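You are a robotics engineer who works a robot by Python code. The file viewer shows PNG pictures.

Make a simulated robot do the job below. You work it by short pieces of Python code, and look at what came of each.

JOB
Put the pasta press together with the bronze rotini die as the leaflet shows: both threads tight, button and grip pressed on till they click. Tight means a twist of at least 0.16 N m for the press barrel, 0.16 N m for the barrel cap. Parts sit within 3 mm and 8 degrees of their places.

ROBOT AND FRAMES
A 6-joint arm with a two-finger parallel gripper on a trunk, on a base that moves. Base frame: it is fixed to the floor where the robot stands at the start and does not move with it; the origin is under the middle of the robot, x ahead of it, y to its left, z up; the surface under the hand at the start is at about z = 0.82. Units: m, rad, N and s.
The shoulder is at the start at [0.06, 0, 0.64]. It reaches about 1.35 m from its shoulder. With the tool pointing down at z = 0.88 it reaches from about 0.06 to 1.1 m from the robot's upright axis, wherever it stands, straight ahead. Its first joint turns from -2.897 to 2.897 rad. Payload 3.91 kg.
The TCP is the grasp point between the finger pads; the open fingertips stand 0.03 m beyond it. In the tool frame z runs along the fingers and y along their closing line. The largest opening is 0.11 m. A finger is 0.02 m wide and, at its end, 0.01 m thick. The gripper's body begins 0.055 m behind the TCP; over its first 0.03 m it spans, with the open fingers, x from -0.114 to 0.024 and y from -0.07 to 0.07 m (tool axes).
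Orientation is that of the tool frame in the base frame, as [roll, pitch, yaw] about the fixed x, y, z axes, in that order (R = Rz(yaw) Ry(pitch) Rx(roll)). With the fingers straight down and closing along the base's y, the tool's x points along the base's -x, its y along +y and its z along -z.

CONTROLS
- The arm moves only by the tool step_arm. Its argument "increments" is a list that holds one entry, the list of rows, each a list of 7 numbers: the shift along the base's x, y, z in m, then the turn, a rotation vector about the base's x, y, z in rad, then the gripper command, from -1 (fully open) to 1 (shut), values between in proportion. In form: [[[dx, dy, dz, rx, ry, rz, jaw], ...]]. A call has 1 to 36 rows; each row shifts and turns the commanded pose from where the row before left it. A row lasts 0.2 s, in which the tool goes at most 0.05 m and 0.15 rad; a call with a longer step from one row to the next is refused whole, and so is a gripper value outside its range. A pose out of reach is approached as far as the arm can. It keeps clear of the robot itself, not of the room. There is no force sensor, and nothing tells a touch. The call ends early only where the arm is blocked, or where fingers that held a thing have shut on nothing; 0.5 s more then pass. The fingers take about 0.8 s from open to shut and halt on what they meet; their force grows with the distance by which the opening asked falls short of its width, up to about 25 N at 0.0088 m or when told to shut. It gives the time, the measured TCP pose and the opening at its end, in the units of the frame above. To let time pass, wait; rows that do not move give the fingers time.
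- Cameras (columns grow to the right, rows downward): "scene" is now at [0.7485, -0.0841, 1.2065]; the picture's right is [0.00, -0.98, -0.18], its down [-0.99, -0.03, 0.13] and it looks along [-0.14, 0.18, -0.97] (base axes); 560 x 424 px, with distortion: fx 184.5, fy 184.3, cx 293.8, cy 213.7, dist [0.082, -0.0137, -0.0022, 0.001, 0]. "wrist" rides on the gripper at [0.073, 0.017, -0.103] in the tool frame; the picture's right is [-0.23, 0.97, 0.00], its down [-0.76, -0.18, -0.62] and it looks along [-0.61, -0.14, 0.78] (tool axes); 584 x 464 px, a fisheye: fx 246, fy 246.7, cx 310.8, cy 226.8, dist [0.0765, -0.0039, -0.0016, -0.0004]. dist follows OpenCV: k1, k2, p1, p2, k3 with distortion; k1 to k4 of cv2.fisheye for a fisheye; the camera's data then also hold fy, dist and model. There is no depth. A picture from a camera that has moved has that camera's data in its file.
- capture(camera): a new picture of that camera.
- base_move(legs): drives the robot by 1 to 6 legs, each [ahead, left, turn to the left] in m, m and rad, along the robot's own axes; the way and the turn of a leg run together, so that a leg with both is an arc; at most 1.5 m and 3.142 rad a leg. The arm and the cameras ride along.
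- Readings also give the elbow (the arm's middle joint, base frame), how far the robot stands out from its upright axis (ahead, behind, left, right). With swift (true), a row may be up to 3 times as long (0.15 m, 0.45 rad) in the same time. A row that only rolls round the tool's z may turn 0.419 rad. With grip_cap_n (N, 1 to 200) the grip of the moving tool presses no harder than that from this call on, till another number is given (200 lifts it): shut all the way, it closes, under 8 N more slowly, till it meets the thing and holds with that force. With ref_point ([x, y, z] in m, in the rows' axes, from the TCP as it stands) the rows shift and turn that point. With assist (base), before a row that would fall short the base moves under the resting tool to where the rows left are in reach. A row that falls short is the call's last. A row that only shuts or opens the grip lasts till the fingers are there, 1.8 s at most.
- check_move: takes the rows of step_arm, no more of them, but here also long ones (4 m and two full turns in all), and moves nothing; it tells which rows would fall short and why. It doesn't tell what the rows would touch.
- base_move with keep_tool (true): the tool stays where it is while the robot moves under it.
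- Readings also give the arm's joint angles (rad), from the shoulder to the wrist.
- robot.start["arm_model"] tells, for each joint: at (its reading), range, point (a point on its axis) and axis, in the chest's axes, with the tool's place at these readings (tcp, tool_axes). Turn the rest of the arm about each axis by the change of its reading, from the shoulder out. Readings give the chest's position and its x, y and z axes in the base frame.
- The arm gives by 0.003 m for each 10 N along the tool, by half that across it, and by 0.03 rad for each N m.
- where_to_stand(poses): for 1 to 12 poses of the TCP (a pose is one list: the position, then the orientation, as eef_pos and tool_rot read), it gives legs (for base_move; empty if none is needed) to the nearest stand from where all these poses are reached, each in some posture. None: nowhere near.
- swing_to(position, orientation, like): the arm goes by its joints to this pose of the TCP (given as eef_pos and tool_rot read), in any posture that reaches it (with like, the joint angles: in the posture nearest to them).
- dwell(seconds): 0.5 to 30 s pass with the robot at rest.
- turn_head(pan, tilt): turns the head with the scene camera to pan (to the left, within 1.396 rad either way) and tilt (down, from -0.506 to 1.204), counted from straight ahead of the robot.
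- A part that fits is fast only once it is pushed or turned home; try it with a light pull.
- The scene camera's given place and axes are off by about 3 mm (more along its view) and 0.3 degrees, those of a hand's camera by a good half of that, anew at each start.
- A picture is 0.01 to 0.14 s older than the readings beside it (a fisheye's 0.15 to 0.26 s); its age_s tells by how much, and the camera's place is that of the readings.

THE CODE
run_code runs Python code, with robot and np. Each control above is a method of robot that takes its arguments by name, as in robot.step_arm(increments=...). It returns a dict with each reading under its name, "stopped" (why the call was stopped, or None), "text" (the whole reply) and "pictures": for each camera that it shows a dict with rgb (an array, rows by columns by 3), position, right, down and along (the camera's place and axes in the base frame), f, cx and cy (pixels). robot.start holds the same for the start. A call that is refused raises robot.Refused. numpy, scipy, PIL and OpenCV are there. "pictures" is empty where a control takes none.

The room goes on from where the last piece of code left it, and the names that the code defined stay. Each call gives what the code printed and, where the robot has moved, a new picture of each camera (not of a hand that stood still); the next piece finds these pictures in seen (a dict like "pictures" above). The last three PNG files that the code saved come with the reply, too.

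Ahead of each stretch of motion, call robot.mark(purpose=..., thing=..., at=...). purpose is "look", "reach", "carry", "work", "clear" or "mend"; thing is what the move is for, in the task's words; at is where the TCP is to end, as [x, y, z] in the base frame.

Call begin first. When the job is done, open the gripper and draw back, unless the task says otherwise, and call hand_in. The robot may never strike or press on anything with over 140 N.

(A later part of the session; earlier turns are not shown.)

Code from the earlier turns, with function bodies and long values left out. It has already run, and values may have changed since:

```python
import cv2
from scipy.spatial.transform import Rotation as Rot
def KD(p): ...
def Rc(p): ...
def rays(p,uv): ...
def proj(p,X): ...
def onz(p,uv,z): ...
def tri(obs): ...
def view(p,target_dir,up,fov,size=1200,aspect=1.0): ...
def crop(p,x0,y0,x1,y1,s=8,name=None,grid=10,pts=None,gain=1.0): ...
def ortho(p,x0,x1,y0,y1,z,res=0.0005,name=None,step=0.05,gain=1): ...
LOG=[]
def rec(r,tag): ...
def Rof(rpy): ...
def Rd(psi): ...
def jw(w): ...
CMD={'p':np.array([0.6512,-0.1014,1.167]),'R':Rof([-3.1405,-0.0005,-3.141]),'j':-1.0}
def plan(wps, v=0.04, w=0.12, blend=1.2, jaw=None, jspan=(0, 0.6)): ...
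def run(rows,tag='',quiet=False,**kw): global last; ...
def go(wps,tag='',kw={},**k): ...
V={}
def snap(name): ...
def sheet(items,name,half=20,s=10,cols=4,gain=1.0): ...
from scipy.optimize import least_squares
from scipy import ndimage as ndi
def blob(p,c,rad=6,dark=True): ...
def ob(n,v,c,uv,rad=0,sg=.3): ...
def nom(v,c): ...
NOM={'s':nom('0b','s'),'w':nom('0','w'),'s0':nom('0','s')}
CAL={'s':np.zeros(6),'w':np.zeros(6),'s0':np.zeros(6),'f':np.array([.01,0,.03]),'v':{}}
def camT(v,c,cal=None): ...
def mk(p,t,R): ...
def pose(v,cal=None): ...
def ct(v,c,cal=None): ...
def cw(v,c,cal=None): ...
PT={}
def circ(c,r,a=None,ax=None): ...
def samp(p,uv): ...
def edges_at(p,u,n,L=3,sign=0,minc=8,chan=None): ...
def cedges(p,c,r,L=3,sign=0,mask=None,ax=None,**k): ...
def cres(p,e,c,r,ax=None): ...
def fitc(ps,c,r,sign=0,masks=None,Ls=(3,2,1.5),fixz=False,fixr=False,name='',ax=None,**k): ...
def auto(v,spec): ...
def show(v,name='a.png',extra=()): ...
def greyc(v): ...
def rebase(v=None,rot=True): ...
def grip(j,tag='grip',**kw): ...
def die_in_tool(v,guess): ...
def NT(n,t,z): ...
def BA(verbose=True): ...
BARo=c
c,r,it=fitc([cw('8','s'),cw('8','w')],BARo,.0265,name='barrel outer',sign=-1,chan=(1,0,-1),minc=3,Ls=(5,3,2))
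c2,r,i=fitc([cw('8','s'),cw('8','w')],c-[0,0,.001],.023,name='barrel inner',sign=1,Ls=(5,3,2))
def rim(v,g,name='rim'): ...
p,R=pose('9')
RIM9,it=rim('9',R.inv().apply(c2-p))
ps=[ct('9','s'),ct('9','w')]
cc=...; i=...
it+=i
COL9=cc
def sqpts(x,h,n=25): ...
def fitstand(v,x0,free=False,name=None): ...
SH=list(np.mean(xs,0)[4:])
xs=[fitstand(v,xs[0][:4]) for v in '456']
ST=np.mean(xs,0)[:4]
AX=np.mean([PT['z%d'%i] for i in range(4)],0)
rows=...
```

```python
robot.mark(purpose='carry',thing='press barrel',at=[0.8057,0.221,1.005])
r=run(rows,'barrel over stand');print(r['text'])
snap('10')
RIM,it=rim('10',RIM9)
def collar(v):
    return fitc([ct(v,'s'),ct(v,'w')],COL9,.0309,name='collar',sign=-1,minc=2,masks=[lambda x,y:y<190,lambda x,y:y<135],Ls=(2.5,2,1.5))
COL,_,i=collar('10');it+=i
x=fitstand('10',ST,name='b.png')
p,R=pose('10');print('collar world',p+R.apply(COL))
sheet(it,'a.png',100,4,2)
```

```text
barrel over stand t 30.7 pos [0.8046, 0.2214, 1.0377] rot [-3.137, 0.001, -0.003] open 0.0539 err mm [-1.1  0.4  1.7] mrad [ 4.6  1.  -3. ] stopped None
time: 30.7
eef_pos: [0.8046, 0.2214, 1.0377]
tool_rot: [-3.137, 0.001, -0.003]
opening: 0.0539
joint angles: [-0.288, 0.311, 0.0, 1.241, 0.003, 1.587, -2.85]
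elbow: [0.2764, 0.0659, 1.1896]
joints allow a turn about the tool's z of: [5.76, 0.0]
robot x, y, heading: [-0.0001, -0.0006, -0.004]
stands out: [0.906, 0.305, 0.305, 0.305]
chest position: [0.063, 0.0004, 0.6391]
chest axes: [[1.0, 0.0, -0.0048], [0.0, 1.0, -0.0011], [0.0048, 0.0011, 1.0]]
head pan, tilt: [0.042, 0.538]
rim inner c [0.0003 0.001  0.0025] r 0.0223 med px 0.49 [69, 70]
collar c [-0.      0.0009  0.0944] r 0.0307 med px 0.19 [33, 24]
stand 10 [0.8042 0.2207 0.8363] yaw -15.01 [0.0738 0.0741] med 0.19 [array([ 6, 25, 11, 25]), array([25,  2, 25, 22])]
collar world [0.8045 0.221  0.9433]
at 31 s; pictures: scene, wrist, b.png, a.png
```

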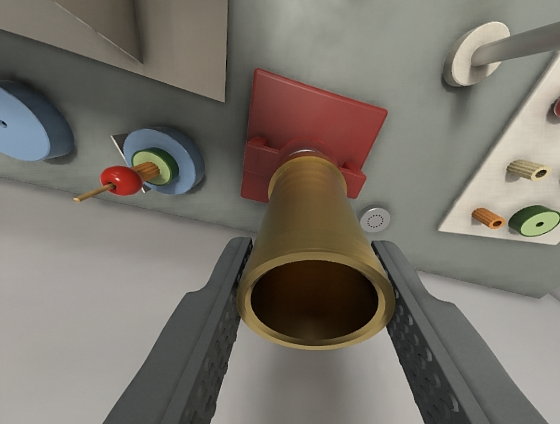

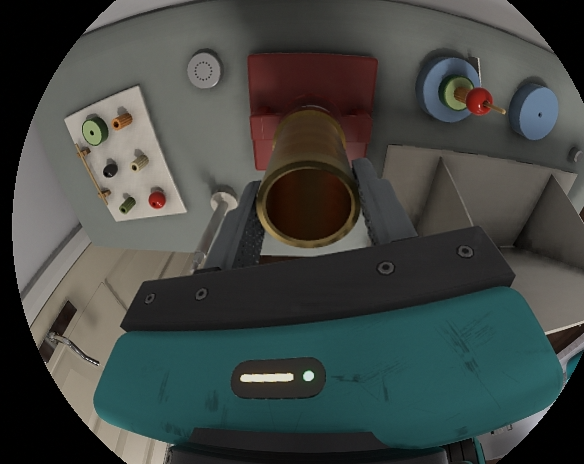

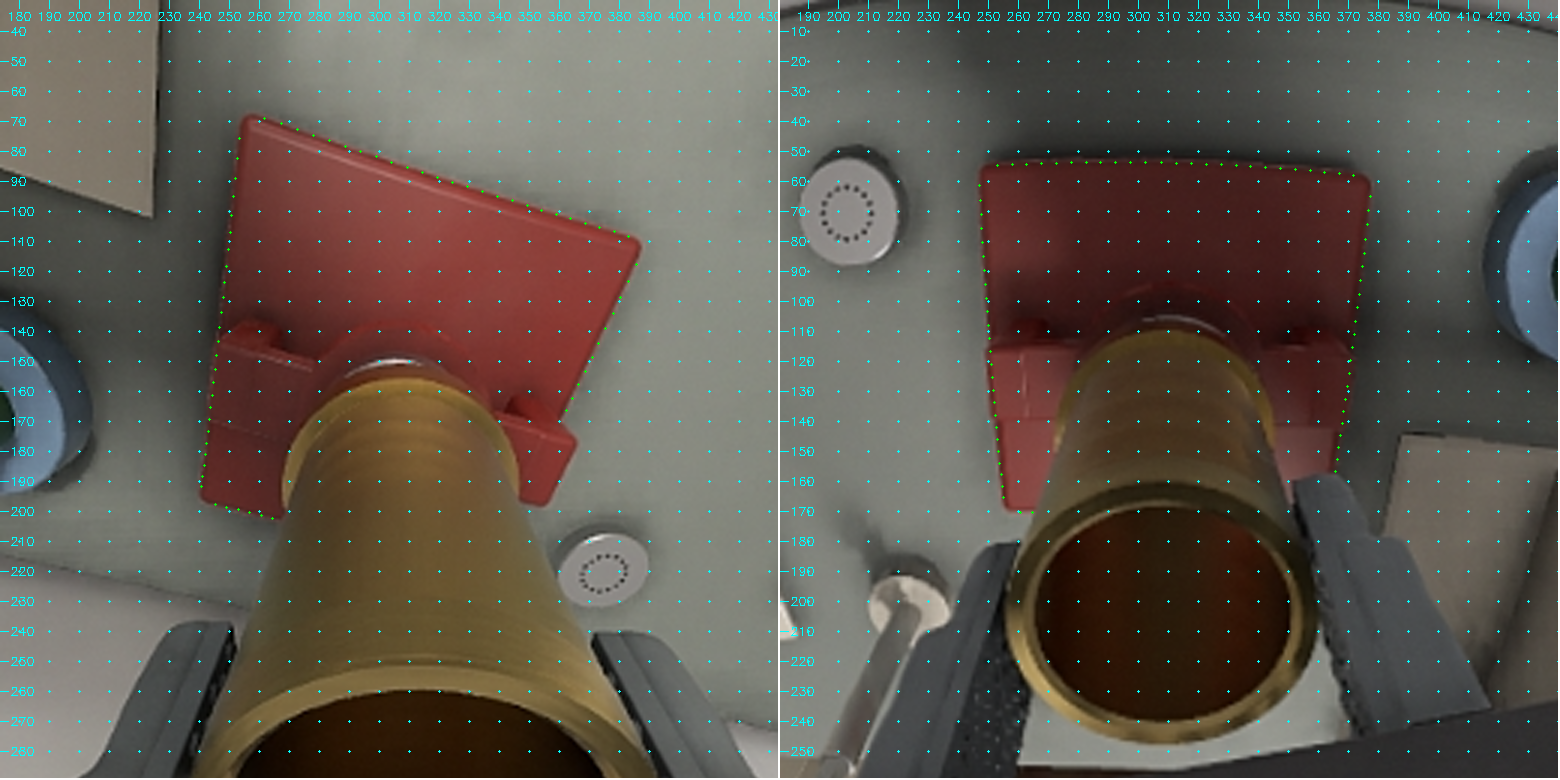

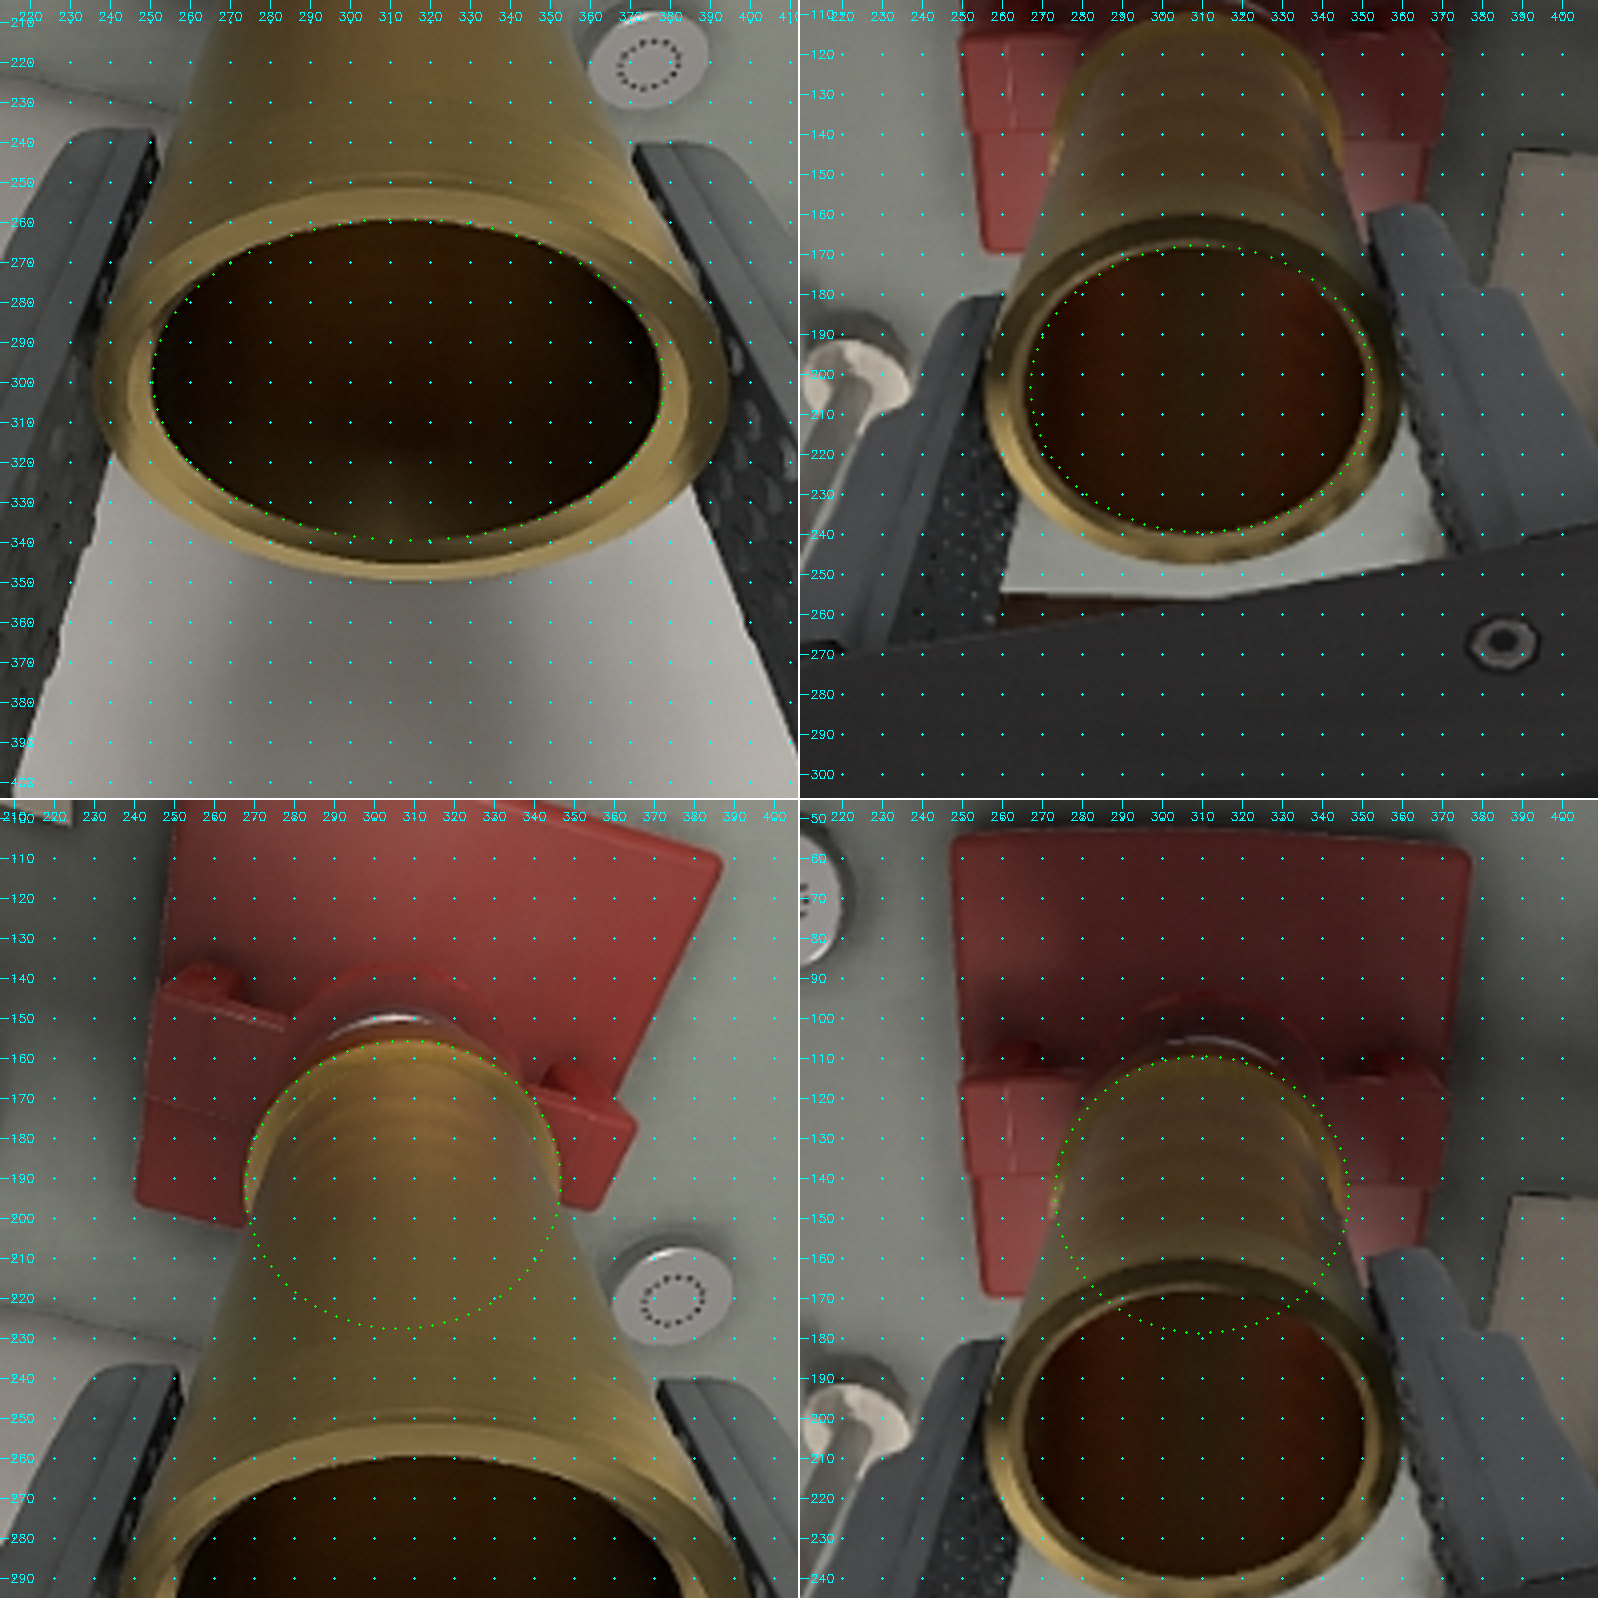

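```python
print('bridge top',tri([(cw('4','s'),(282.5,136.3)),(cw('6','s'),(297,122.5)),(cw('5','s'),(280,144))]))
rebase('10')
go([((.8043,.2215,1.022),Rd(360),.008),((.8043,.2215,1.006),Rd(360),.004)],'barrel down',blend=.6)
def chk(v,name=None):
    snap(v);x=fitstand(v,ST,name=name);c,_=rim(v,RIM9);cl,_,_=collar(v);p,R=pose(v)
    print('rim-stand',(p+R.apply(c)-x[:3])*1e3,'collar-stand',(p+R.apply(cl)-x[:3])*1e3)
    return x
x=chk('11','b.png')
```

```text
bridge top (array([0.8195, 0.2692, 0.8936]), [array([-1. ,  0.9]), array([-0. , -0.5]), array([ 1.4, -0.2])])
barrel down t 32.9 pos [0.8048, 0.2229, 1.0085] rot [-3.14, 0.0, 0.006] open 0.0537 err mm [0.5 1.4 2.5] mrad [1.6 0.  6. ] stopped None
stand 11 [0.8049 0.2226 0.8357] yaw -14.88 [0.0738 0.0741] med 0.25 [array([ 6, 25, 12, 24]), array([25,  1, 20, 20])]
rim inner c [0.0003 0.001  0.0026] r 0.0222 med px 0.50 [70, 72]
collar c [0.0004 0.001  0.0951] r 0.0307 med px 0.30 [32, 29]
rim-stand [  0.2387  -0.7701 170.2214] collar-stand [ 0.2933 -0.5761 77.7079]
at 33 s; pictures: scene, wrist, b.png
```

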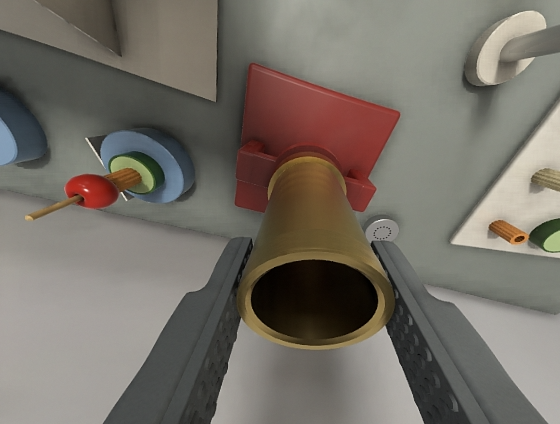

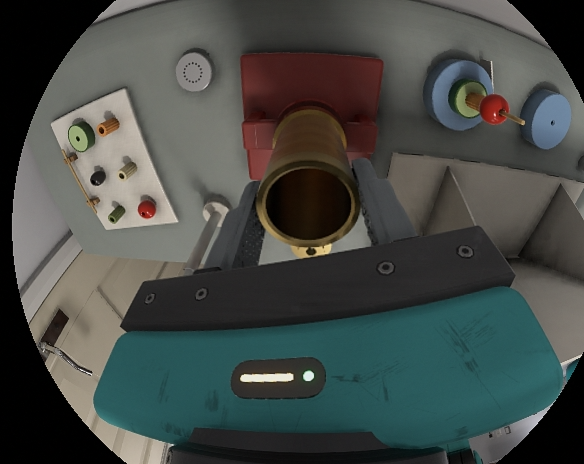

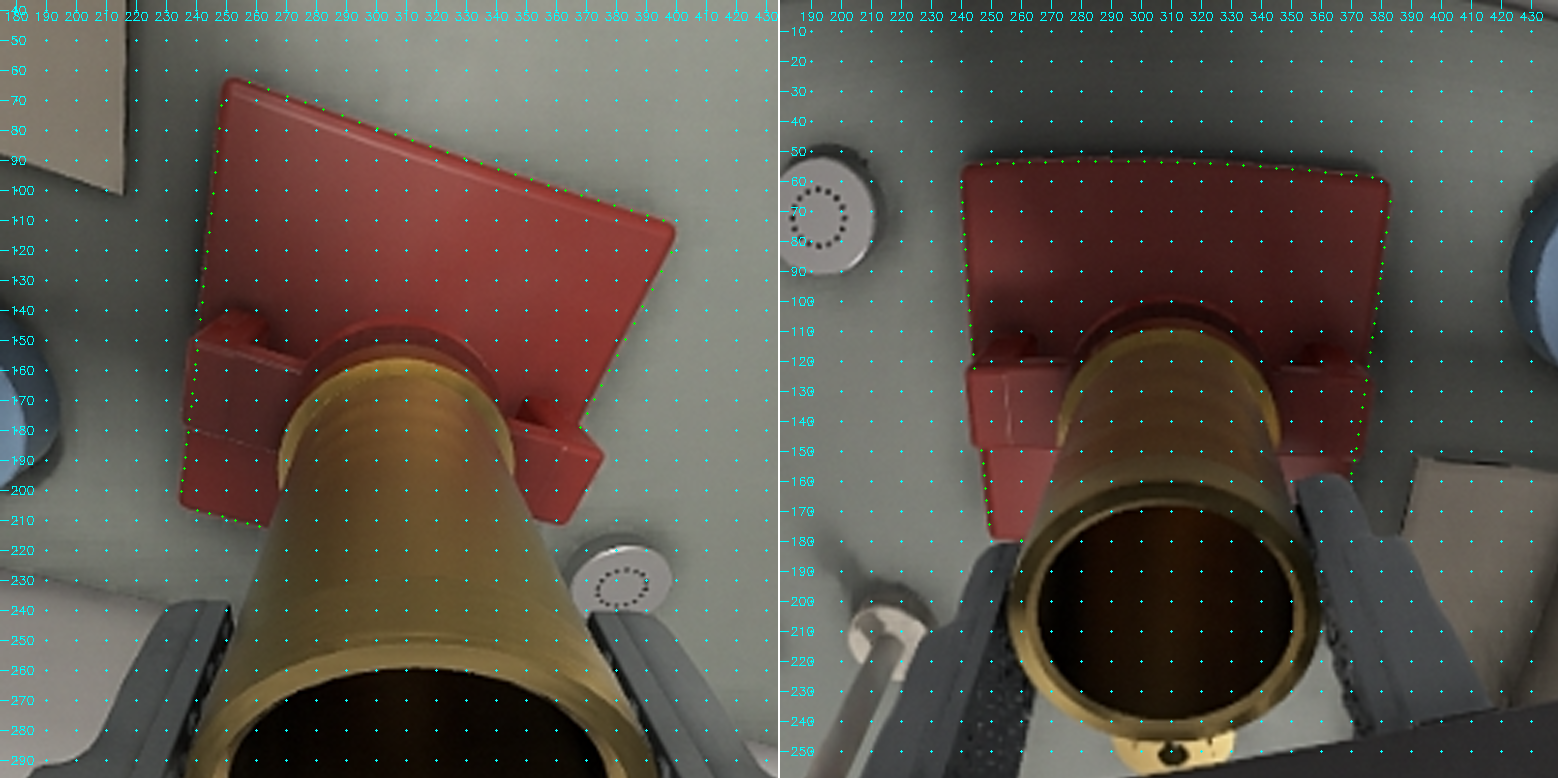

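```python
def twist(deg,dz=0,rate=.14,tag='twist',**kw):
    a=np.radians(deg);n=max(1,int(np.ceil(abs(a)/rate))+1);w=np.ones(n)
    if n>2:w[0]=w[-1]=.5
    w/=w.sum()
    return run([[0,0,float(dz*k),0,0,float(a*k),CMD['j']] for k in w],tag,**kw)
robot.mark(purpose='work',thing='press barrel',at=[0.8048,0.2225,1.004])
twist(-120,-.0008)
x=chk('12')
```

```text
twist t 36.7 pos [0.8045, 0.2215, 1.009] rot [3.141, -0.001, -2.085] open 0.0537 err mm [0.2 0.  3.8] mrad [-0.6  1.   9.4] stopped None
stand 12 [0.8035 0.2216 0.8368] yaw -15.23 [0.0738 0.0741] med 0.17 [array([25, 18, 25,  3]), array([16, 25,  5, 25])]
rim inner c [0.0003 0.     0.0028] r 0.0224 med px 0.17 [72, 72]
collar c [0.0003 0.0001 0.0949] r 0.0309 med px 0.10 [33, 28]
rim-stand [  0.7688  -0.3895 169.379 ] collar-stand [ 0.6221 -0.3416 77.3182]
at 37 s; pictures: scene, wrist
```

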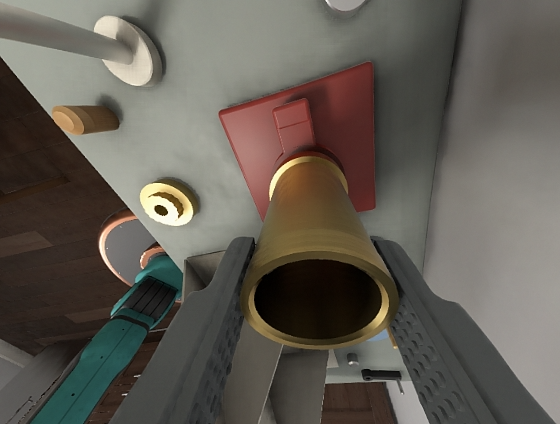

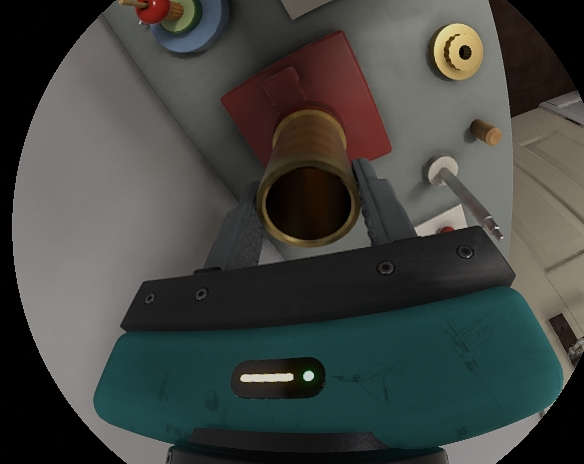

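```python
r=twist(-160,-.0008,grip_cap_n=12);print(r['joint angles'])
x=chk('13')
```

```text
twist t 41.4 pos [0.805, 0.2212, 1.0069] rot [3.141, 0.0, 1.4] open 0.0535 err mm [ 0.7 -0.3  2.5] mrad [-0.1 -0.6  3.7] stopped None
[-0.29, 0.307, 0.0, 1.302, 0.0, 1.527, 2.032]
stand 13 [0.8056 0.2206 0.8353] yaw -15.15 [0.0738 0.0741] med 0.26 [array([25, 22,  4, 25]), array([24, 23, 25,  0])]
rim inner c [0.     0.0009 0.0032] r 0.0226 med px 0.56 [72, 72]
collar c [-0.0004  0.0009  0.0956] r 0.0310 med px 0.29 [33, 28]
rim-stand [  0.3159   0.4641 168.4138] collar-stand [ 0.2511  0.0901 75.9741]
at 41 s; pictures: scene, wrist
```

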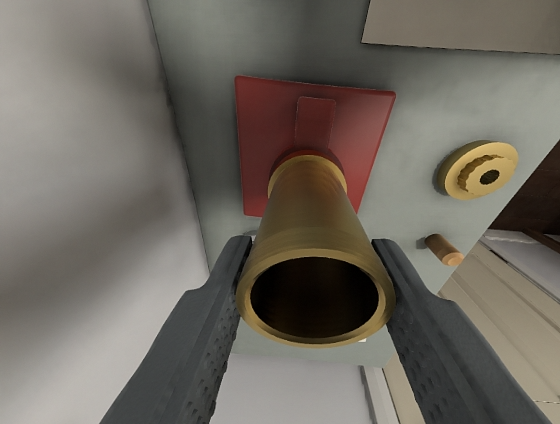

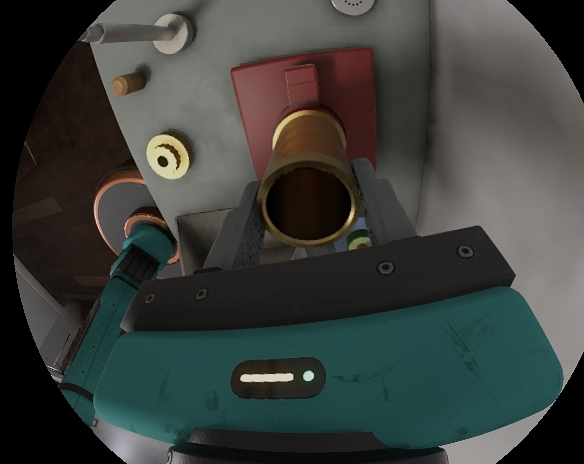

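```python
def shift(a,b,box):
    x0,y0,x1,y1=box
    def gm(i):
        g=cv2.GaussianBlur(i.astype(np.float32).mean(2),(0,0),.8);return np.sqrt(np.hypot(cv2.Sobel(g,5,1,0),cv2.Sobel(g,5,0,1)))
    A=cv2.resize(gm(a)[y0:y1,x0:x1],None,fx=8,fy=8,interpolation=cv2.INTER_CUBIC);B=cv2.resize(gm(b)[y0-6:y1+6,x0-6:x1+6],None,fx=8,fy=8,interpolation=cv2.INTER_CUBIC)
    m=cv2.matchTemplate(B,A,cv2.TM_CCOEFF_NORMED);_,q,_,l=cv2.minMaxLoc(m);return np.round(np.array(l)/8-6,2),round(q,2)
for v in ['10','11','12','13']:
    print(v,[shift(V['9']['s']['rgb'],V[v]['s']['rgb'],b) for b in [(175,230,240,310),(385,232,480,320)]],[shift(V['9']['w']['rgb'],V[v]['w']['rgb'],b) for b in [(210,175,252,235),(358,152,410,215),(372,255,400,280)]])
print([(e['tag'],e.get('head pan, tilt')) for e in LOG[-7:]])
sheet([(V[v]['s'],(315,260)) for v in ['9','10','11','12','13']],'a.png',100,3,3,gain=1.3)
```

```text
10 [(array([-3.38,  0.5 ]), 0.64), (array([-3.5 ,  0.25]), 0.58)] [(array([0.5 , 0.38]), 0.29), (array([-0.12,  0.5 ]), 0.59), (array([-0.25, -0.38]), 0.86)]
11 [(array([-5.38,  4.38]), 0.57), (array([-4.  , -0.12]), 0.48)] [(array([ 0.88, -0.62]), 0.41), (array([0., 1.]), 0.61), (array([-0.25, -0.38]), 0.86)]
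12 [(array([ 0.38, -0.75]), 0.36), (array([ 0.12, -0.25]), 0.77)] [(array([0.  , 0.62]), 0.36), (array([-0.25,  0.5 ]), 0.66), (array([-0.12, -0.25]), 0.92)]
13 [(array([-6.,  2.]), 0.49), (array([-3.25, -1.88]), 0.61)] [(array([ 1.12, -0.75]), 0.5), (array([1.5 , 4.12]), 0.53), (array([-0.25, -0.38]), 0.86)]
[('round barrel', [0.042, 0.538]), ('at barrel', [0.042, 0.538]), ('grip', [0.042, 0.538]), ('barrel over stand', [0.042, 0.538]), ('barrel down', [0.042, 0.538]), ('twist', [0.042, 0.538]), ('twist', [0.042, 0.538])]
at 41 s; pictures: a.png
```

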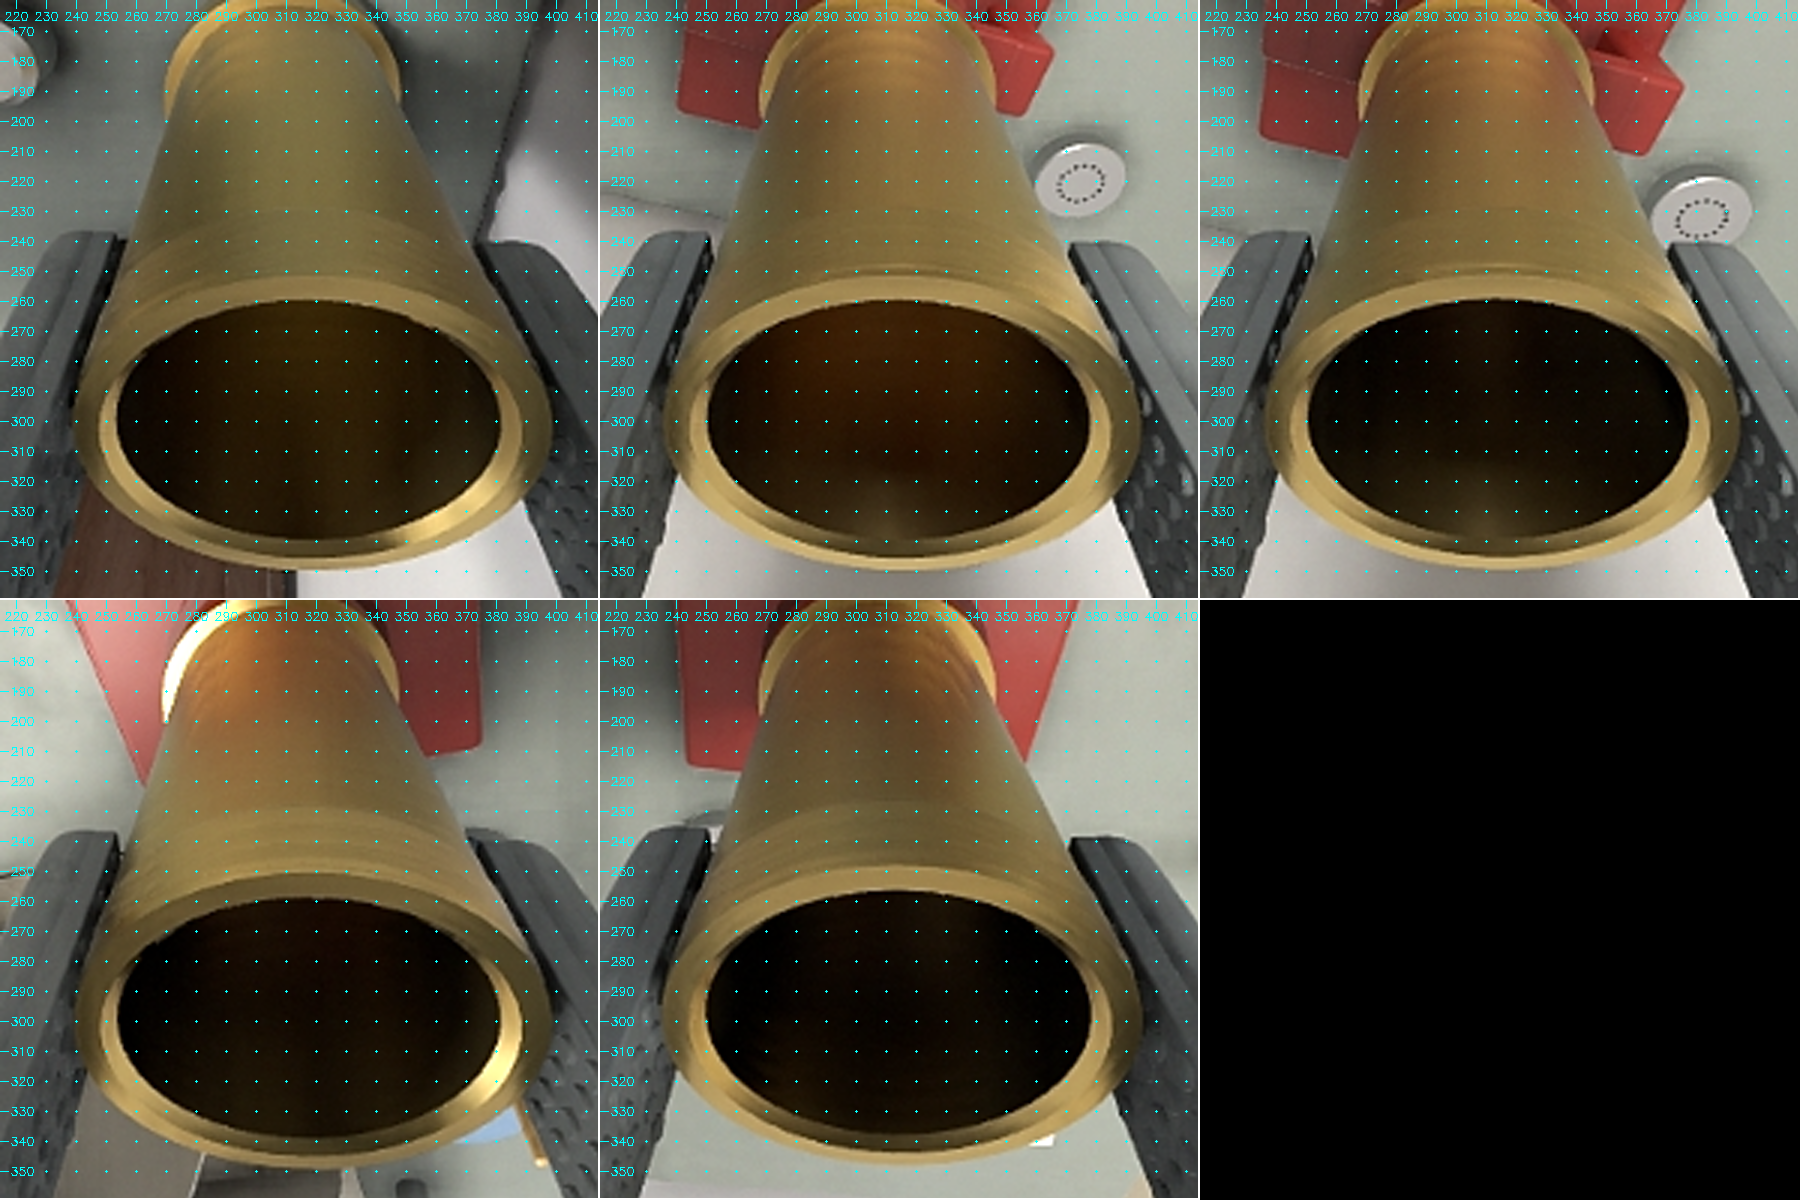

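```python
(t0,R0),(t1,R1)=NOM['s0'],NOM['s']
A=np.zeros((7,6));A[:3,:3]=A[3:6,:3]=np.eye(3);A[:3,3:]=R0.as_matrix();A[3:6,3:]=R1.as_matrix();A[6,1]=1
sol=np.linalg.lstsq(A,np.r_[t0,t1,0],rcond=None)[0];print(sol,A@sol-np.r_[t0,t1,0]);PIV=sol[:3]
HP={}
def camT(v,c,cal=None,h=None):
    cal=cal or CAL
    k='s0' if (v,c)==('0','s') else c
    t,R=NOM[k];x=cal[c]+(cal['s0'] if k=='s0' else 0)
    t,R=t+R.apply(x[:3]),R*Rot.from_rotvec(x[3:])
    if k=='s':
        h=HP.get(v,(0,0)) if h is None else h;Q=Rot.from_rotvec([h[0],h[1],0]);t=PIV+Q.apply(t-PIV);R=Q*R
    return t,R
OUT=[]
def fmodel(o):
    a,d,z=CAL['f'];Pn=[];T=[]
    for sg in (1,-1):
        y=sg*(o/2+d)
        for x in np.linspace(-.008,.008,10):Pn.append((x,y,z));T.append((1,0,0))
        for zz in np.linspace(0,.027,10):Pn+=[(a,y,zz),(-a,y,zz)];T+=[(0,0,1)]*2
        for e in np.linspace(.0007,.0035,8):Pn.append((-a,y+sg*e,z));T.append((0,1,0))
    for sg,q,t in OUT:Pn.append(q+[0,sg*o/2,0]);T.append(t)
    return np.array(Pn,float),np.array(T,float)
def head(v,name=None,pr=True):
    best=None
    for h0 in ((0,0,0),(.006,0,0),(-.006,0,0)):
        x=np.array(h0,float)
        for L in (2.5,1.5):
            p=mk(V[v]['s'],*camT(v,'s',h=x));Pn,T=fmodel(V[v]['open']+x[2]);u=proj(p,Pn);tg=proj(p,Pn+T*1e-4)-u;n=np.c_[tg[:,1],-tg[:,0]];n/=np.linalg.norm(n,axis=1)[:,None]
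            e,ok=edges_at(p,u,n,L,0,3)
            f=lambda x:np.r_[((proj(mk(V[v]['s'],*camT(v,'s',h=x)),fmodel(V[v]['open']+x[2])[0])-e)*n).sum(1)[ok],x[2]/.003]
            so=least_squares(f,x,x_scale=.001,loss='cauchy',f_scale=.3);x=so.x
        sc=(np.abs(so.fun)<.4).sum()
        if best is None or sc>best[0]:best=(sc,x,e[ok])
    HP[v]=best[1][:2]
    if pr:print('head',v,np.round(best[1]*1e3,2),best[0],'/',len(u))
    if name:crop(V[v]['s'],120,220,500,360,5,name,pts=best[2],gain=1.5)
head('7')
# outer finger outline, learnt from view 7
p=ct('7','s');a,d,z=CAL['f']
for sg,poly in ((1,[(207,245),(183,283)]),(1,[(157,296),(140,319)]),(-1,[(427,252),(462,294)]),(-1,[(497,310),(520,332)])):
    A_,B_=np.array(poly,float);u=A_+np.linspace(0,1,10)[:,None]*(B_-A_);n=np.array([B_[1]-A_[1],A_[0]-B_[0]]);n=np.tile(n/np.linalg.norm(n),(10,1))
    e,ok=edges_at(p,u,n,4,0,3);dd=rays(p,e);X=p['position']+dd*((-a-p['position'][0])/dd[:,0])[:,None]
    for q in X[ok]:OUT.append((sg,q-[0,sg*V['7']['open']/2,0],(X[-1]-X[0])/np.linalg.norm(X[-1]-X[0])))
for v in ['0b']+[str(i) for i in range(1,14)]:head(v,'a.png' if v=='13' else 'b.png' if v=='7' else None)
```

```text
[-0.0847  0.     -0.1309  0.0003 -0.0252  0.0904] [ 0.  0. -0. -0. -0.  0.  0.]
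head 7 [ 0.36 -2.89 -0.41] 59 / 76
head 0b [0.18 1.93 0.04] 71 / 116
head 1 [-0.17  0.28  0.19] 77 / 116
head 2 [-0.18 -1.01 -0.09] 85 / 116
head 3 [ 0.39 -0.41 -0.2 ] 62 / 116
head 4 [ 0.04 -1.72 -0.1 ] 68 / 116
head 5 [-0.76 -1.7   0.16] 62 / 116
head 6 [-0.12 -2.15 -0.08] 79 / 116
head 7 [ 0.44 -2.13 -0.2 ] 91 / 116
head 8 [-0.13 -2.15 -0.09] 85 / 116
head 9 [-0.52 -2.51  0.12] 71 / 116
head 10 [ 6.39 -1.97  0.23] 63 / 116
head 11 [ 6.88 -1.69  0.15] 69 / 116
head 12 [-1.11 -2.05  0.32] 69 / 116
head 13 [7.76 0.28 0.94] 63 / 116
at 41 s; pictures: b.png, a.png
```

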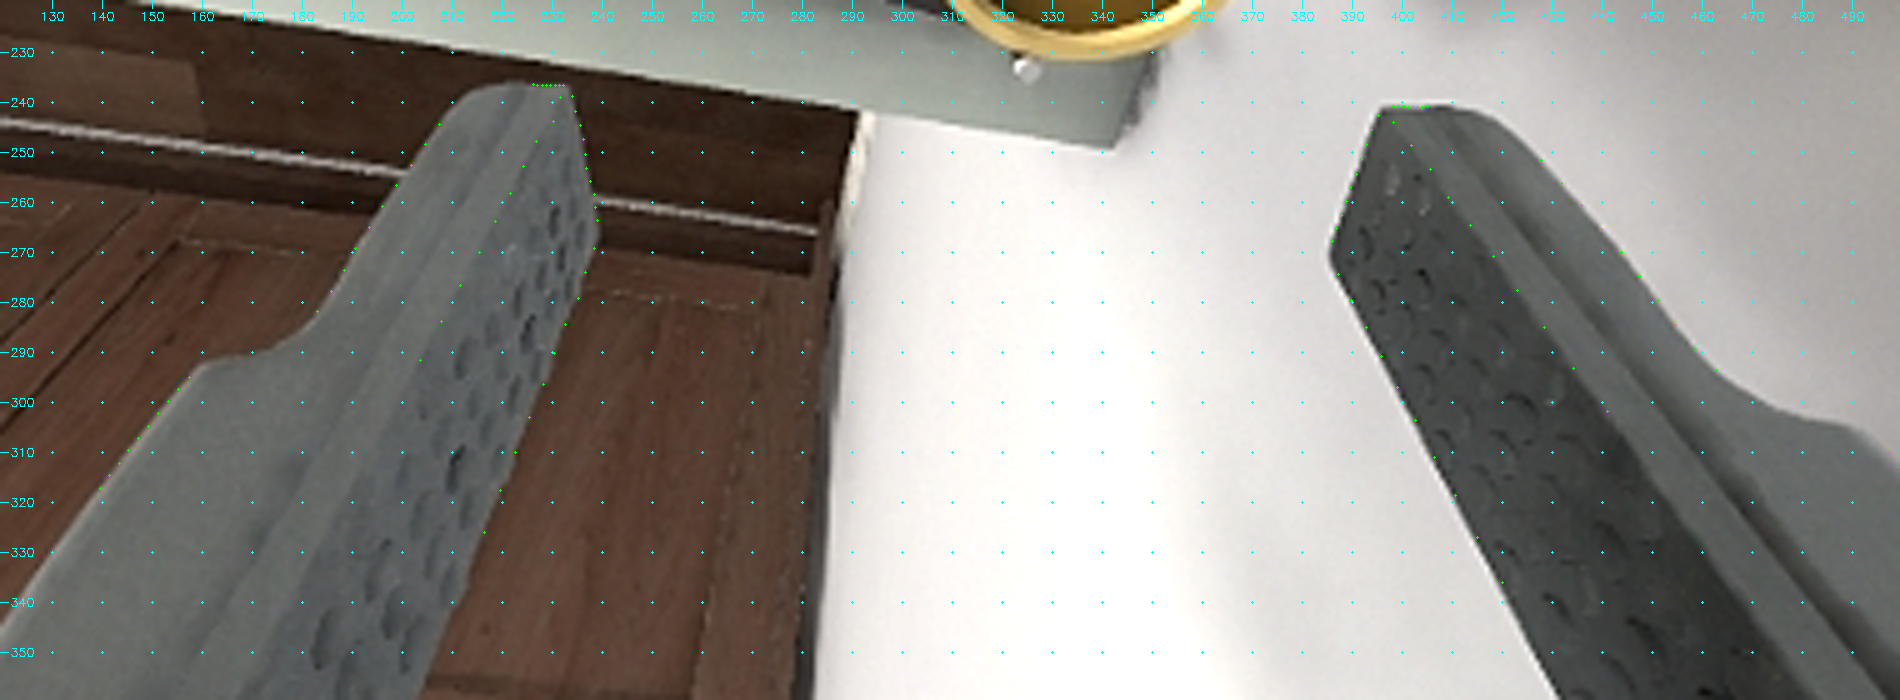

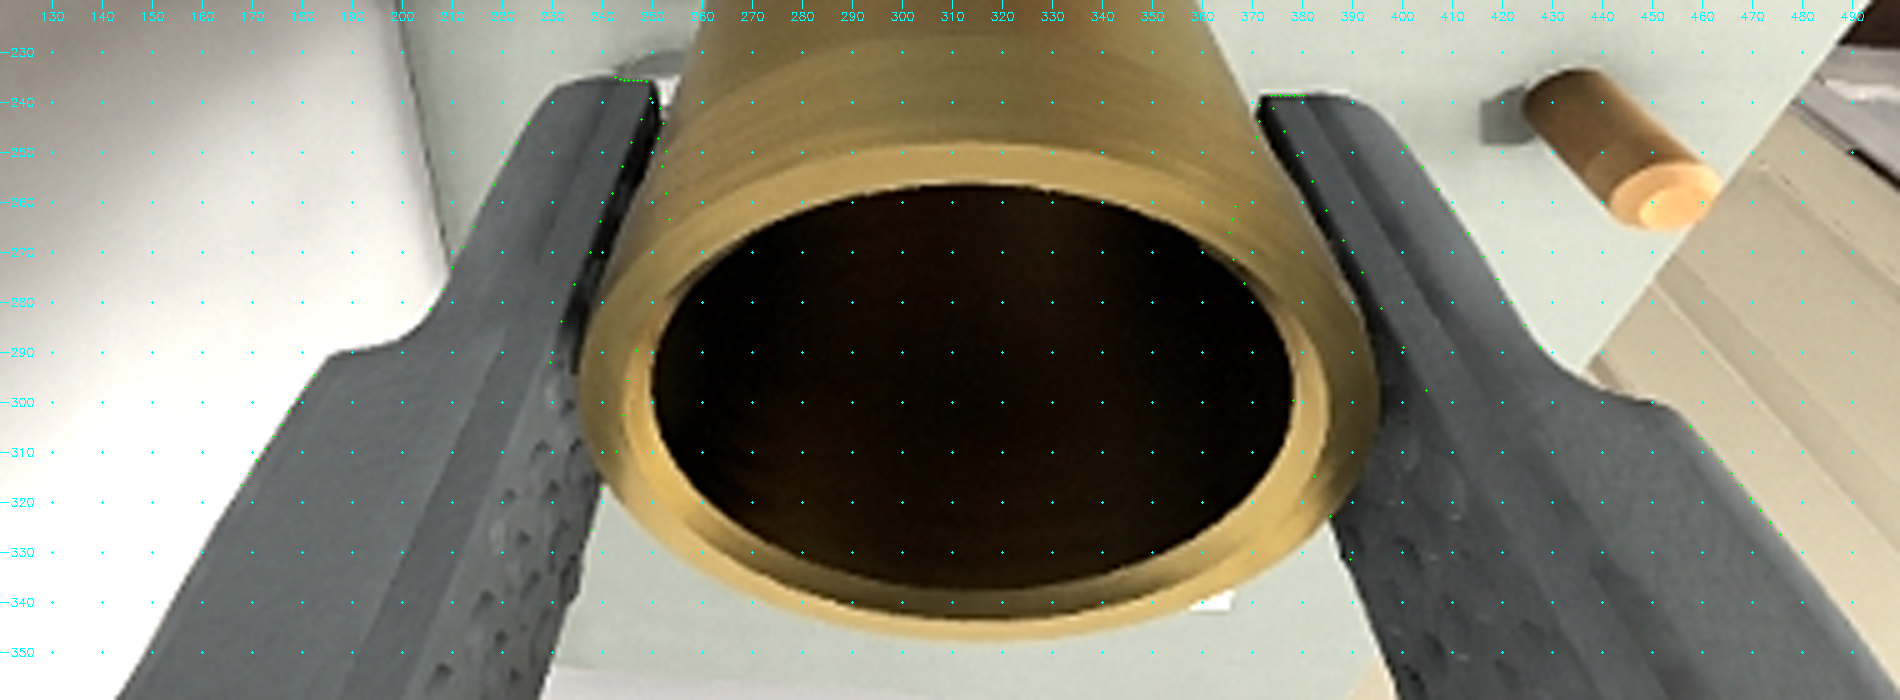

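```python
auto('10',[('blue','s',6),('blue','w',4),('cuc','s',7),('cuc','w',4),('orange','w',4),('cream','w',5),('green','w',4),('orange','s',7),('cream','s',9)])
ob('grey','10','s',(375,220.3),0,.4);ob('grey','10','w',(203.3,70.7),0,.4)
auto('13',[('cap','s',14),('cap','w',9)]);auto('12',[('cap','s',11),('cap','w',11)])
def greyc(v,c):
    p=cw(v,c);g=p['rgb'].mean(2);u=proj(p,circ(PT['grey'],.016)).astype(np.int32);m=np.zeros(g.shape,np.uint8);cv2.fillPoly(m,[u],1)
    th=np.median(g[m>0])*.8;L,n=ndi.label((g<th)&(m>0));cs=np.array(ndi.center_of_mass(th-g,L,range(1,n+1)))[:,::-1]
    X=onz(p,cs,PT['grey'][2]);s_=np.linalg.lstsq(np.c_[2*X[:,:2],np.ones(n)],(X[:,:2]**2).sum(1),rcond=None)[0];print(n,s_[:2]);return proj(p,[s_[0],s_[1],PT['grey'][2]])[0]
for c in 'sw':ob('grey','10',c,greyc('10',c))
BA()
def meas(v,name=None):
    x=fitstand(v,ST,name=name);c,_=rim(v,RIM9);p,R=pose(v)
    print('rim-stand',(p+R.apply(c)-x[:3])*1e3);return x
for v in ['11','12','13']:meas(v)
for v in ['4','5','6','10']:fitstand(v,ST)
```

```text
blue s fail
blue w [539.6 113.5] [-0.4   0.82]
cuc s fail
cuc w [ 91.5 131.8] [-0.06  0.69]
orange w [116.  123.7] [-0.31  0.57]
cream w [133.7 166.5] [0.08 0.8 ]
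green w [122.8 209. ] [-0.1   0.81]
orange s fail
cream s fail
cap s [485.5 176.7] [3.61 0.04]
cap w [163. 162.] [-0.67 -0.94]
cap s [162.8 209.7] [-2.25  0.17]
cap w [462.4  50.9] [2.34 1.17]
16 [0.8961 0.3322]
16 [0.8955 0.3301]
0 s rms 0.18 []; 0 w rms 0.28 [('grey', array([0.5, 0.8]))]; 1 s rms 0.18 []; 0b s rms 0.31 [('lsL', array([-0.2, -0.8]))]; 1 w rms 0.14 []; 2 s rms 0.13 []; 2 w rms 0.16 []; 4 s rms 0.38 []; 4 w rms 0.53 []; 7 s rms 0.19 []; 7 w rms 0.16 []; 6 s rms 0.11 []; 6 w rms 0.20 []; 5 s rms 0.06 []; 5 w rms 0.20 []; 10 w rms 0.13 []; 13 s rms 0.39 []; 13 w rms 1.08 [('cap', array([-0.5,  1.4]))]; 12 s rms 0.17 []; 12 w rms 0.24 []; 10 s rms 0.54 [('grey', array([-0.8, -0. ]))]; 
s [-2.5065 -2.6851  0.6457  0.4502  6.0159  3.8374] +- [0.1846 0.5159 0.8379 1.6672 1.3411 1.1587]
w [3.3242 2.6024 1.7546 0.6627 0.0721 3.8282] +- [0.2197 0.6491 0.8361 1.5906 1.1658 1.3047]
f [ 9.4552  0.5344 29.212 ]
0 [ 0.04  0.28  0.12  0.19 -0.39 -0.09]
0b [ 0.22  0.29  0.25  0.33 -0.76 -0.61]
1 [ 0.13 -0.09 -0.14  0.78 -0.42  1.18]
10 [ 0.54 -0.3  -0.33 -0.21 -0.23 -0.01]
12 [ 0.4  -1.06 -1.48 -0.43 -0.62  0.33]
13 [ 1.2   0.11 -0.32  0.01 -0.46 -0.12]
2 [-0.23  0.67  0.06 -0.06  0.85  0.24]
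4 [-0.53  0.45  1.98  0.14  1.23 -1.67]
5 [-0.04  0.05 -0.46  0.    1.58  1.01]
6 [-1.05 -0.67  0.32 -0.41 -1.26 -0.43]
7 [ 0.29 -0.64  0.01 -0.33 -0.42 -0.76]
{'blue': array([ 0.7703, -0.104 ,  0.8482]), 'cap': array([0.6233, 0.2617, 0.847 ]), 'crank': array([ 0.6898, -0.3275,  0.8362]), 'cream': array([0.8179, 0.4765, 0.8566]), 'cuc': array([0.8916, 0.5314, 0.844 ]), 'green': array([0.7612, 0.549 , 0.8568]), 'grey': array([0.8961, 0.33  , 0.8347]), 'lsL': array([0.7442, 0.1271, 0.8227]), 'lsR': array([ 0.6367, -0.2769,  0.8239]), 'orange': array([0.8829, 0.4668, 0.8572]), 'pin': array([ 0.752 , -0.3529,  0.8605]), 'tom': array([0.7522, 0.485 , 0.8519]), 'y1': array([0.8163, 0.3545, 0.8347]), 'y2': array([0.82  , 0.3403, 0.8347]), 'y3': array([0.8056, 0.3366, 0.8346]), 'y4': array([0.802 , 0.3506, 0.8345]), 'z0': array([0.8084, 0.2314, 0.9112]), 'z1': array([0.816 , 0.2186, 0.9111]), 'z2': array([0.8032, 0.2112, 0.9111]), 'z3': array([0.7958, 0.224 , 0.9112])}
stand 11 [0.8043 0.2234 0.8355] yaw -15.22 [0.0738 0.0741] med 0.35 [array([ 7, 25, 11, 25]), array([24,  1, 25, 14])]
rim inner c [0.     0.0001 0.003 ] r 0.0223 med px 0.27 [70, 72]
rim-stand [  0.5349  -0.583  170.0514]
stand 12 [0.804  0.221  0.8352] yaw -15.07 [0.0738 0.0741] med 0.19 [array([25, 20, 25,  3]), array([16, 25,  5, 25])]
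rim inner c [0.     0.0001 0.0032] r 0.0224 med px 0.21 [72, 72]
rim-stand [  0.8158  -0.59   169.1213]
stand 13 [0.8051 0.2212 0.8351] yaw -15.27 [0.0738 0.0741] med 0.26 [array([25, 22,  4, 25]), array([24, 24, 25,  0])]
rim inner c [-0.0003 -0.      0.0031] r 0.0225 med px 0.18 [72, 72]
rim-stand [  1.0305  -0.235  168.3048]
stand 4 [0.8058 0.2215 0.8371] yaw -15.11 [0.0738 0.0741] med 0.18 [array([25, 19, 25,  5]), array([17, 25, 10, 25])]
stand 5 [0.8052 0.2218 0.8362] yaw -14.96 [0.0738 0.0741] med 0.18 [array([25, 18, 25,  2]), array([18, 25, 13, 25])]
stand 6 [0.8049 0.2218 0.8361] yaw -14.94 [0.0738 0.0741] med 0.17 [array([25, 23, 25, 18]), array([25, 25, 13, 25])]
stand 10 [0.8045 0.2212 0.836 ] yaw -15.65 [0.0738 0.0741] med 0.56 [array([ 7, 25, 11, 25]), array([25,  2, 25, 20])]
at 41 s; pictures: none, as the robot has not moved
```

```python
def chk(v,name=None):
    snap(v);head(v);return meas(v,name)
grip(jw(.066),'open')
twist(210,0,rate=.35,tag='wind back')
grip(1,grip_cap_n=12)
x=chk('14')
twist(-70,-.0005)
x=chk('15')
```

```text
open t 42.0 pos [0.8044, 0.2201, 1.004] rot [-3.141, 0.001, 1.397] open 0.0656 err mm [ 0.1 -1.4 -0.4] mrad [-0.9  0.8  0.7] stopped None
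wind back t 45.1 pos [0.804, 0.2204, 1.0035] rot [-3.141, -0.001, -1.216] open 0.0656 err mm [-0.3 -1.1 -0.9] mrad [-0.7 -0.9  5.7] stopped None
grip t 46.2 pos [0.8049, 0.221, 1.0044] rot [-3.141, -0.003, -1.216] open 0.0543 err mm [ 0.6 -0.5 -0. ] mrad [-2.6 -1.6  5.7] stopped None
head 14 [ 1.01 -3.07  0.33] 71 / 116
stand 14 [0.8042 0.2223 0.8355] yaw -15.16 [0.0738 0.0741] med 0.24 [array([13, 25, 25, 10]), array([25, 15,  7, 25])]
rim inner c [-0.0007  0.0001 -0.0003] r 0.0223 med px 0.38 [72, 72]
rim-stand [  0.3248  -0.6453 169.1688]
twist t 48.8 pos [0.8037, 0.2209, 1.0034] rot [3.14, -0.003, -2.436] open 0.0543 err mm [-0.6 -0.6 -0.5] mrad [-0.7  3.3  7.5] stopped None
head 15 [-1.72 -0.42  0.49] 68 / 116
stand 15 [0.8039 0.2224 0.8356] yaw -15.09 [0.0738 0.0741] med 0.19 [array([25,  6, 25,  8]), array([12, 25, 11, 25])]
rim inner c [-0.0008  0.0001 -0.0005] r 0.0223 med px 0.27 [72, 72]
rim-stand [  0.4232  -0.8737 168.2654]
at 49 s; pictures: scene, wrist
```

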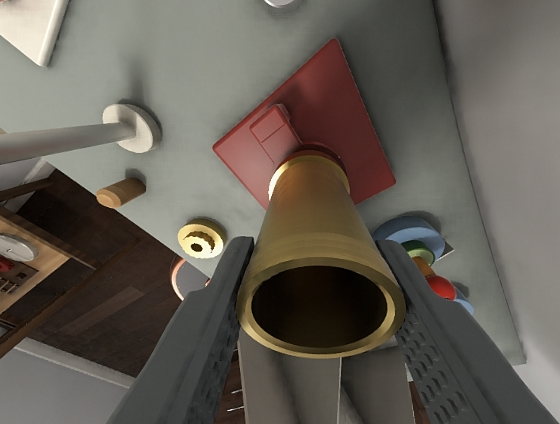

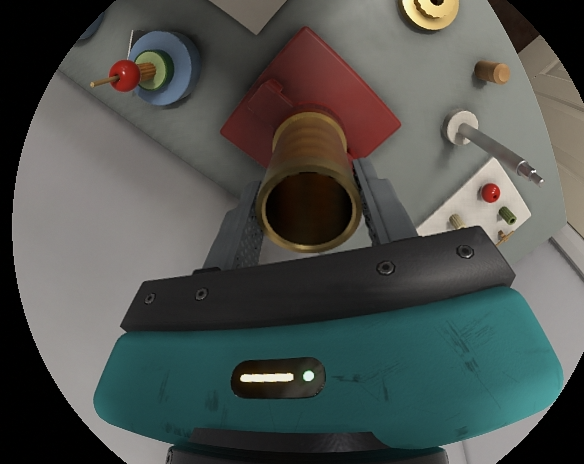

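```python
r=twist(-70,-.0012);print(r['joint angles'])
x=chk('16')
```

```text
twist t 51.3 pos [0.805, 0.2219, 1.0036] rot [3.14, -0.006, 2.621] open 0.0543 err mm [0.7 0.4 0.9] mrad [4.4 4.4 3. ] stopped None
[-0.288, 0.307, 0.0, 1.311, 0.003, 1.524, 0.812]
head 16 [2.66 2.88 0.37] 77 / 116
stand 16 [0.8051 0.222  0.8358] yaw -15.43 [0.0738 0.0741] med 0.20 [array([25,  3, 14, 17]), array([ 5, 25, 25, 11])]
rim inner c [-0.0008 -0.     -0.0006] r 0.0224 med px 0.20 [72, 72]
rim-stand [  0.5959  -0.5345 168.3983]
at 51 s; pictures: scene, wrist
```

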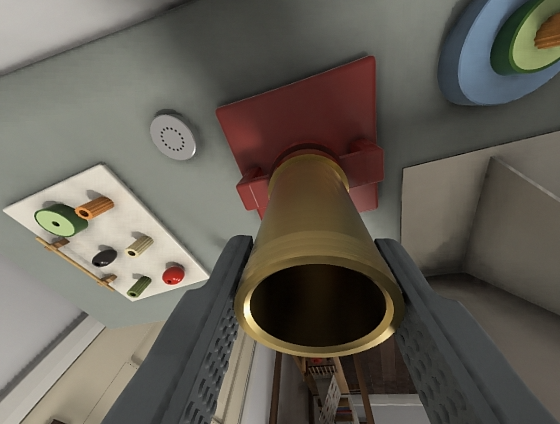

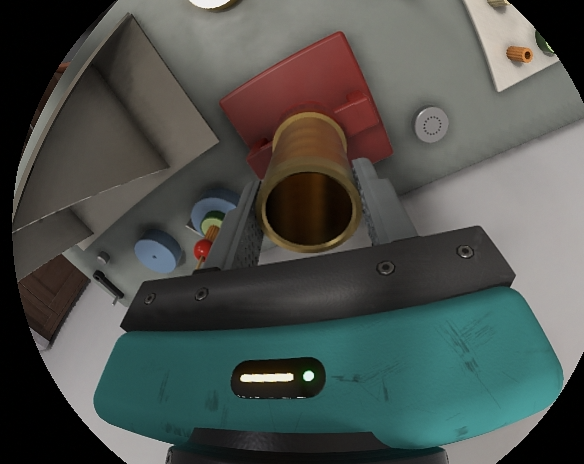

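```python
r=twist(-70,-.003);print(r['joint angles'])
x=chk('17')
# height of the red shoulder under the ring
it=[]
for v,c in (('2','w'),('1','s'),('5','s'),('3','w')):
    p=cw(v,c);it.append((p,proj(p,(.8055,.2213,.895))[0],proj(p,np.r_[circ((.8055,.2213,.890),.0265),circ((.8055,.2213,.890),.035)])))
sheet(it,'a.png',65,6,2,gain=1.6)
```

```text
twist t 53.8 pos [0.8057, 0.2211, 1.0037] rot [-3.14, -0.004, 1.399] open 0.0543 err mm [ 1.4 -0.4  4. ] mrad [4.2 0.9 2.7] stopped None
[-0.288, 0.305, 0.0, 1.314, 0.003, 1.517, 2.03]
head 17 [7.16 1.86 0.46] 82 / 116
stand 17 [0.8044 0.2216 0.8378] yaw -15.32 [0.0738 0.0741] med 0.26 [array([25, 22,  4, 25]), array([23, 22, 25,  0])]
rim inner c [-0.      0.0001 -0.0014] r 0.0224 med px 0.22 [72, 72]
rim-stand [  1.4233  -0.5887 167.3257]
at 54 s; pictures: scene, wrist, a.png
```

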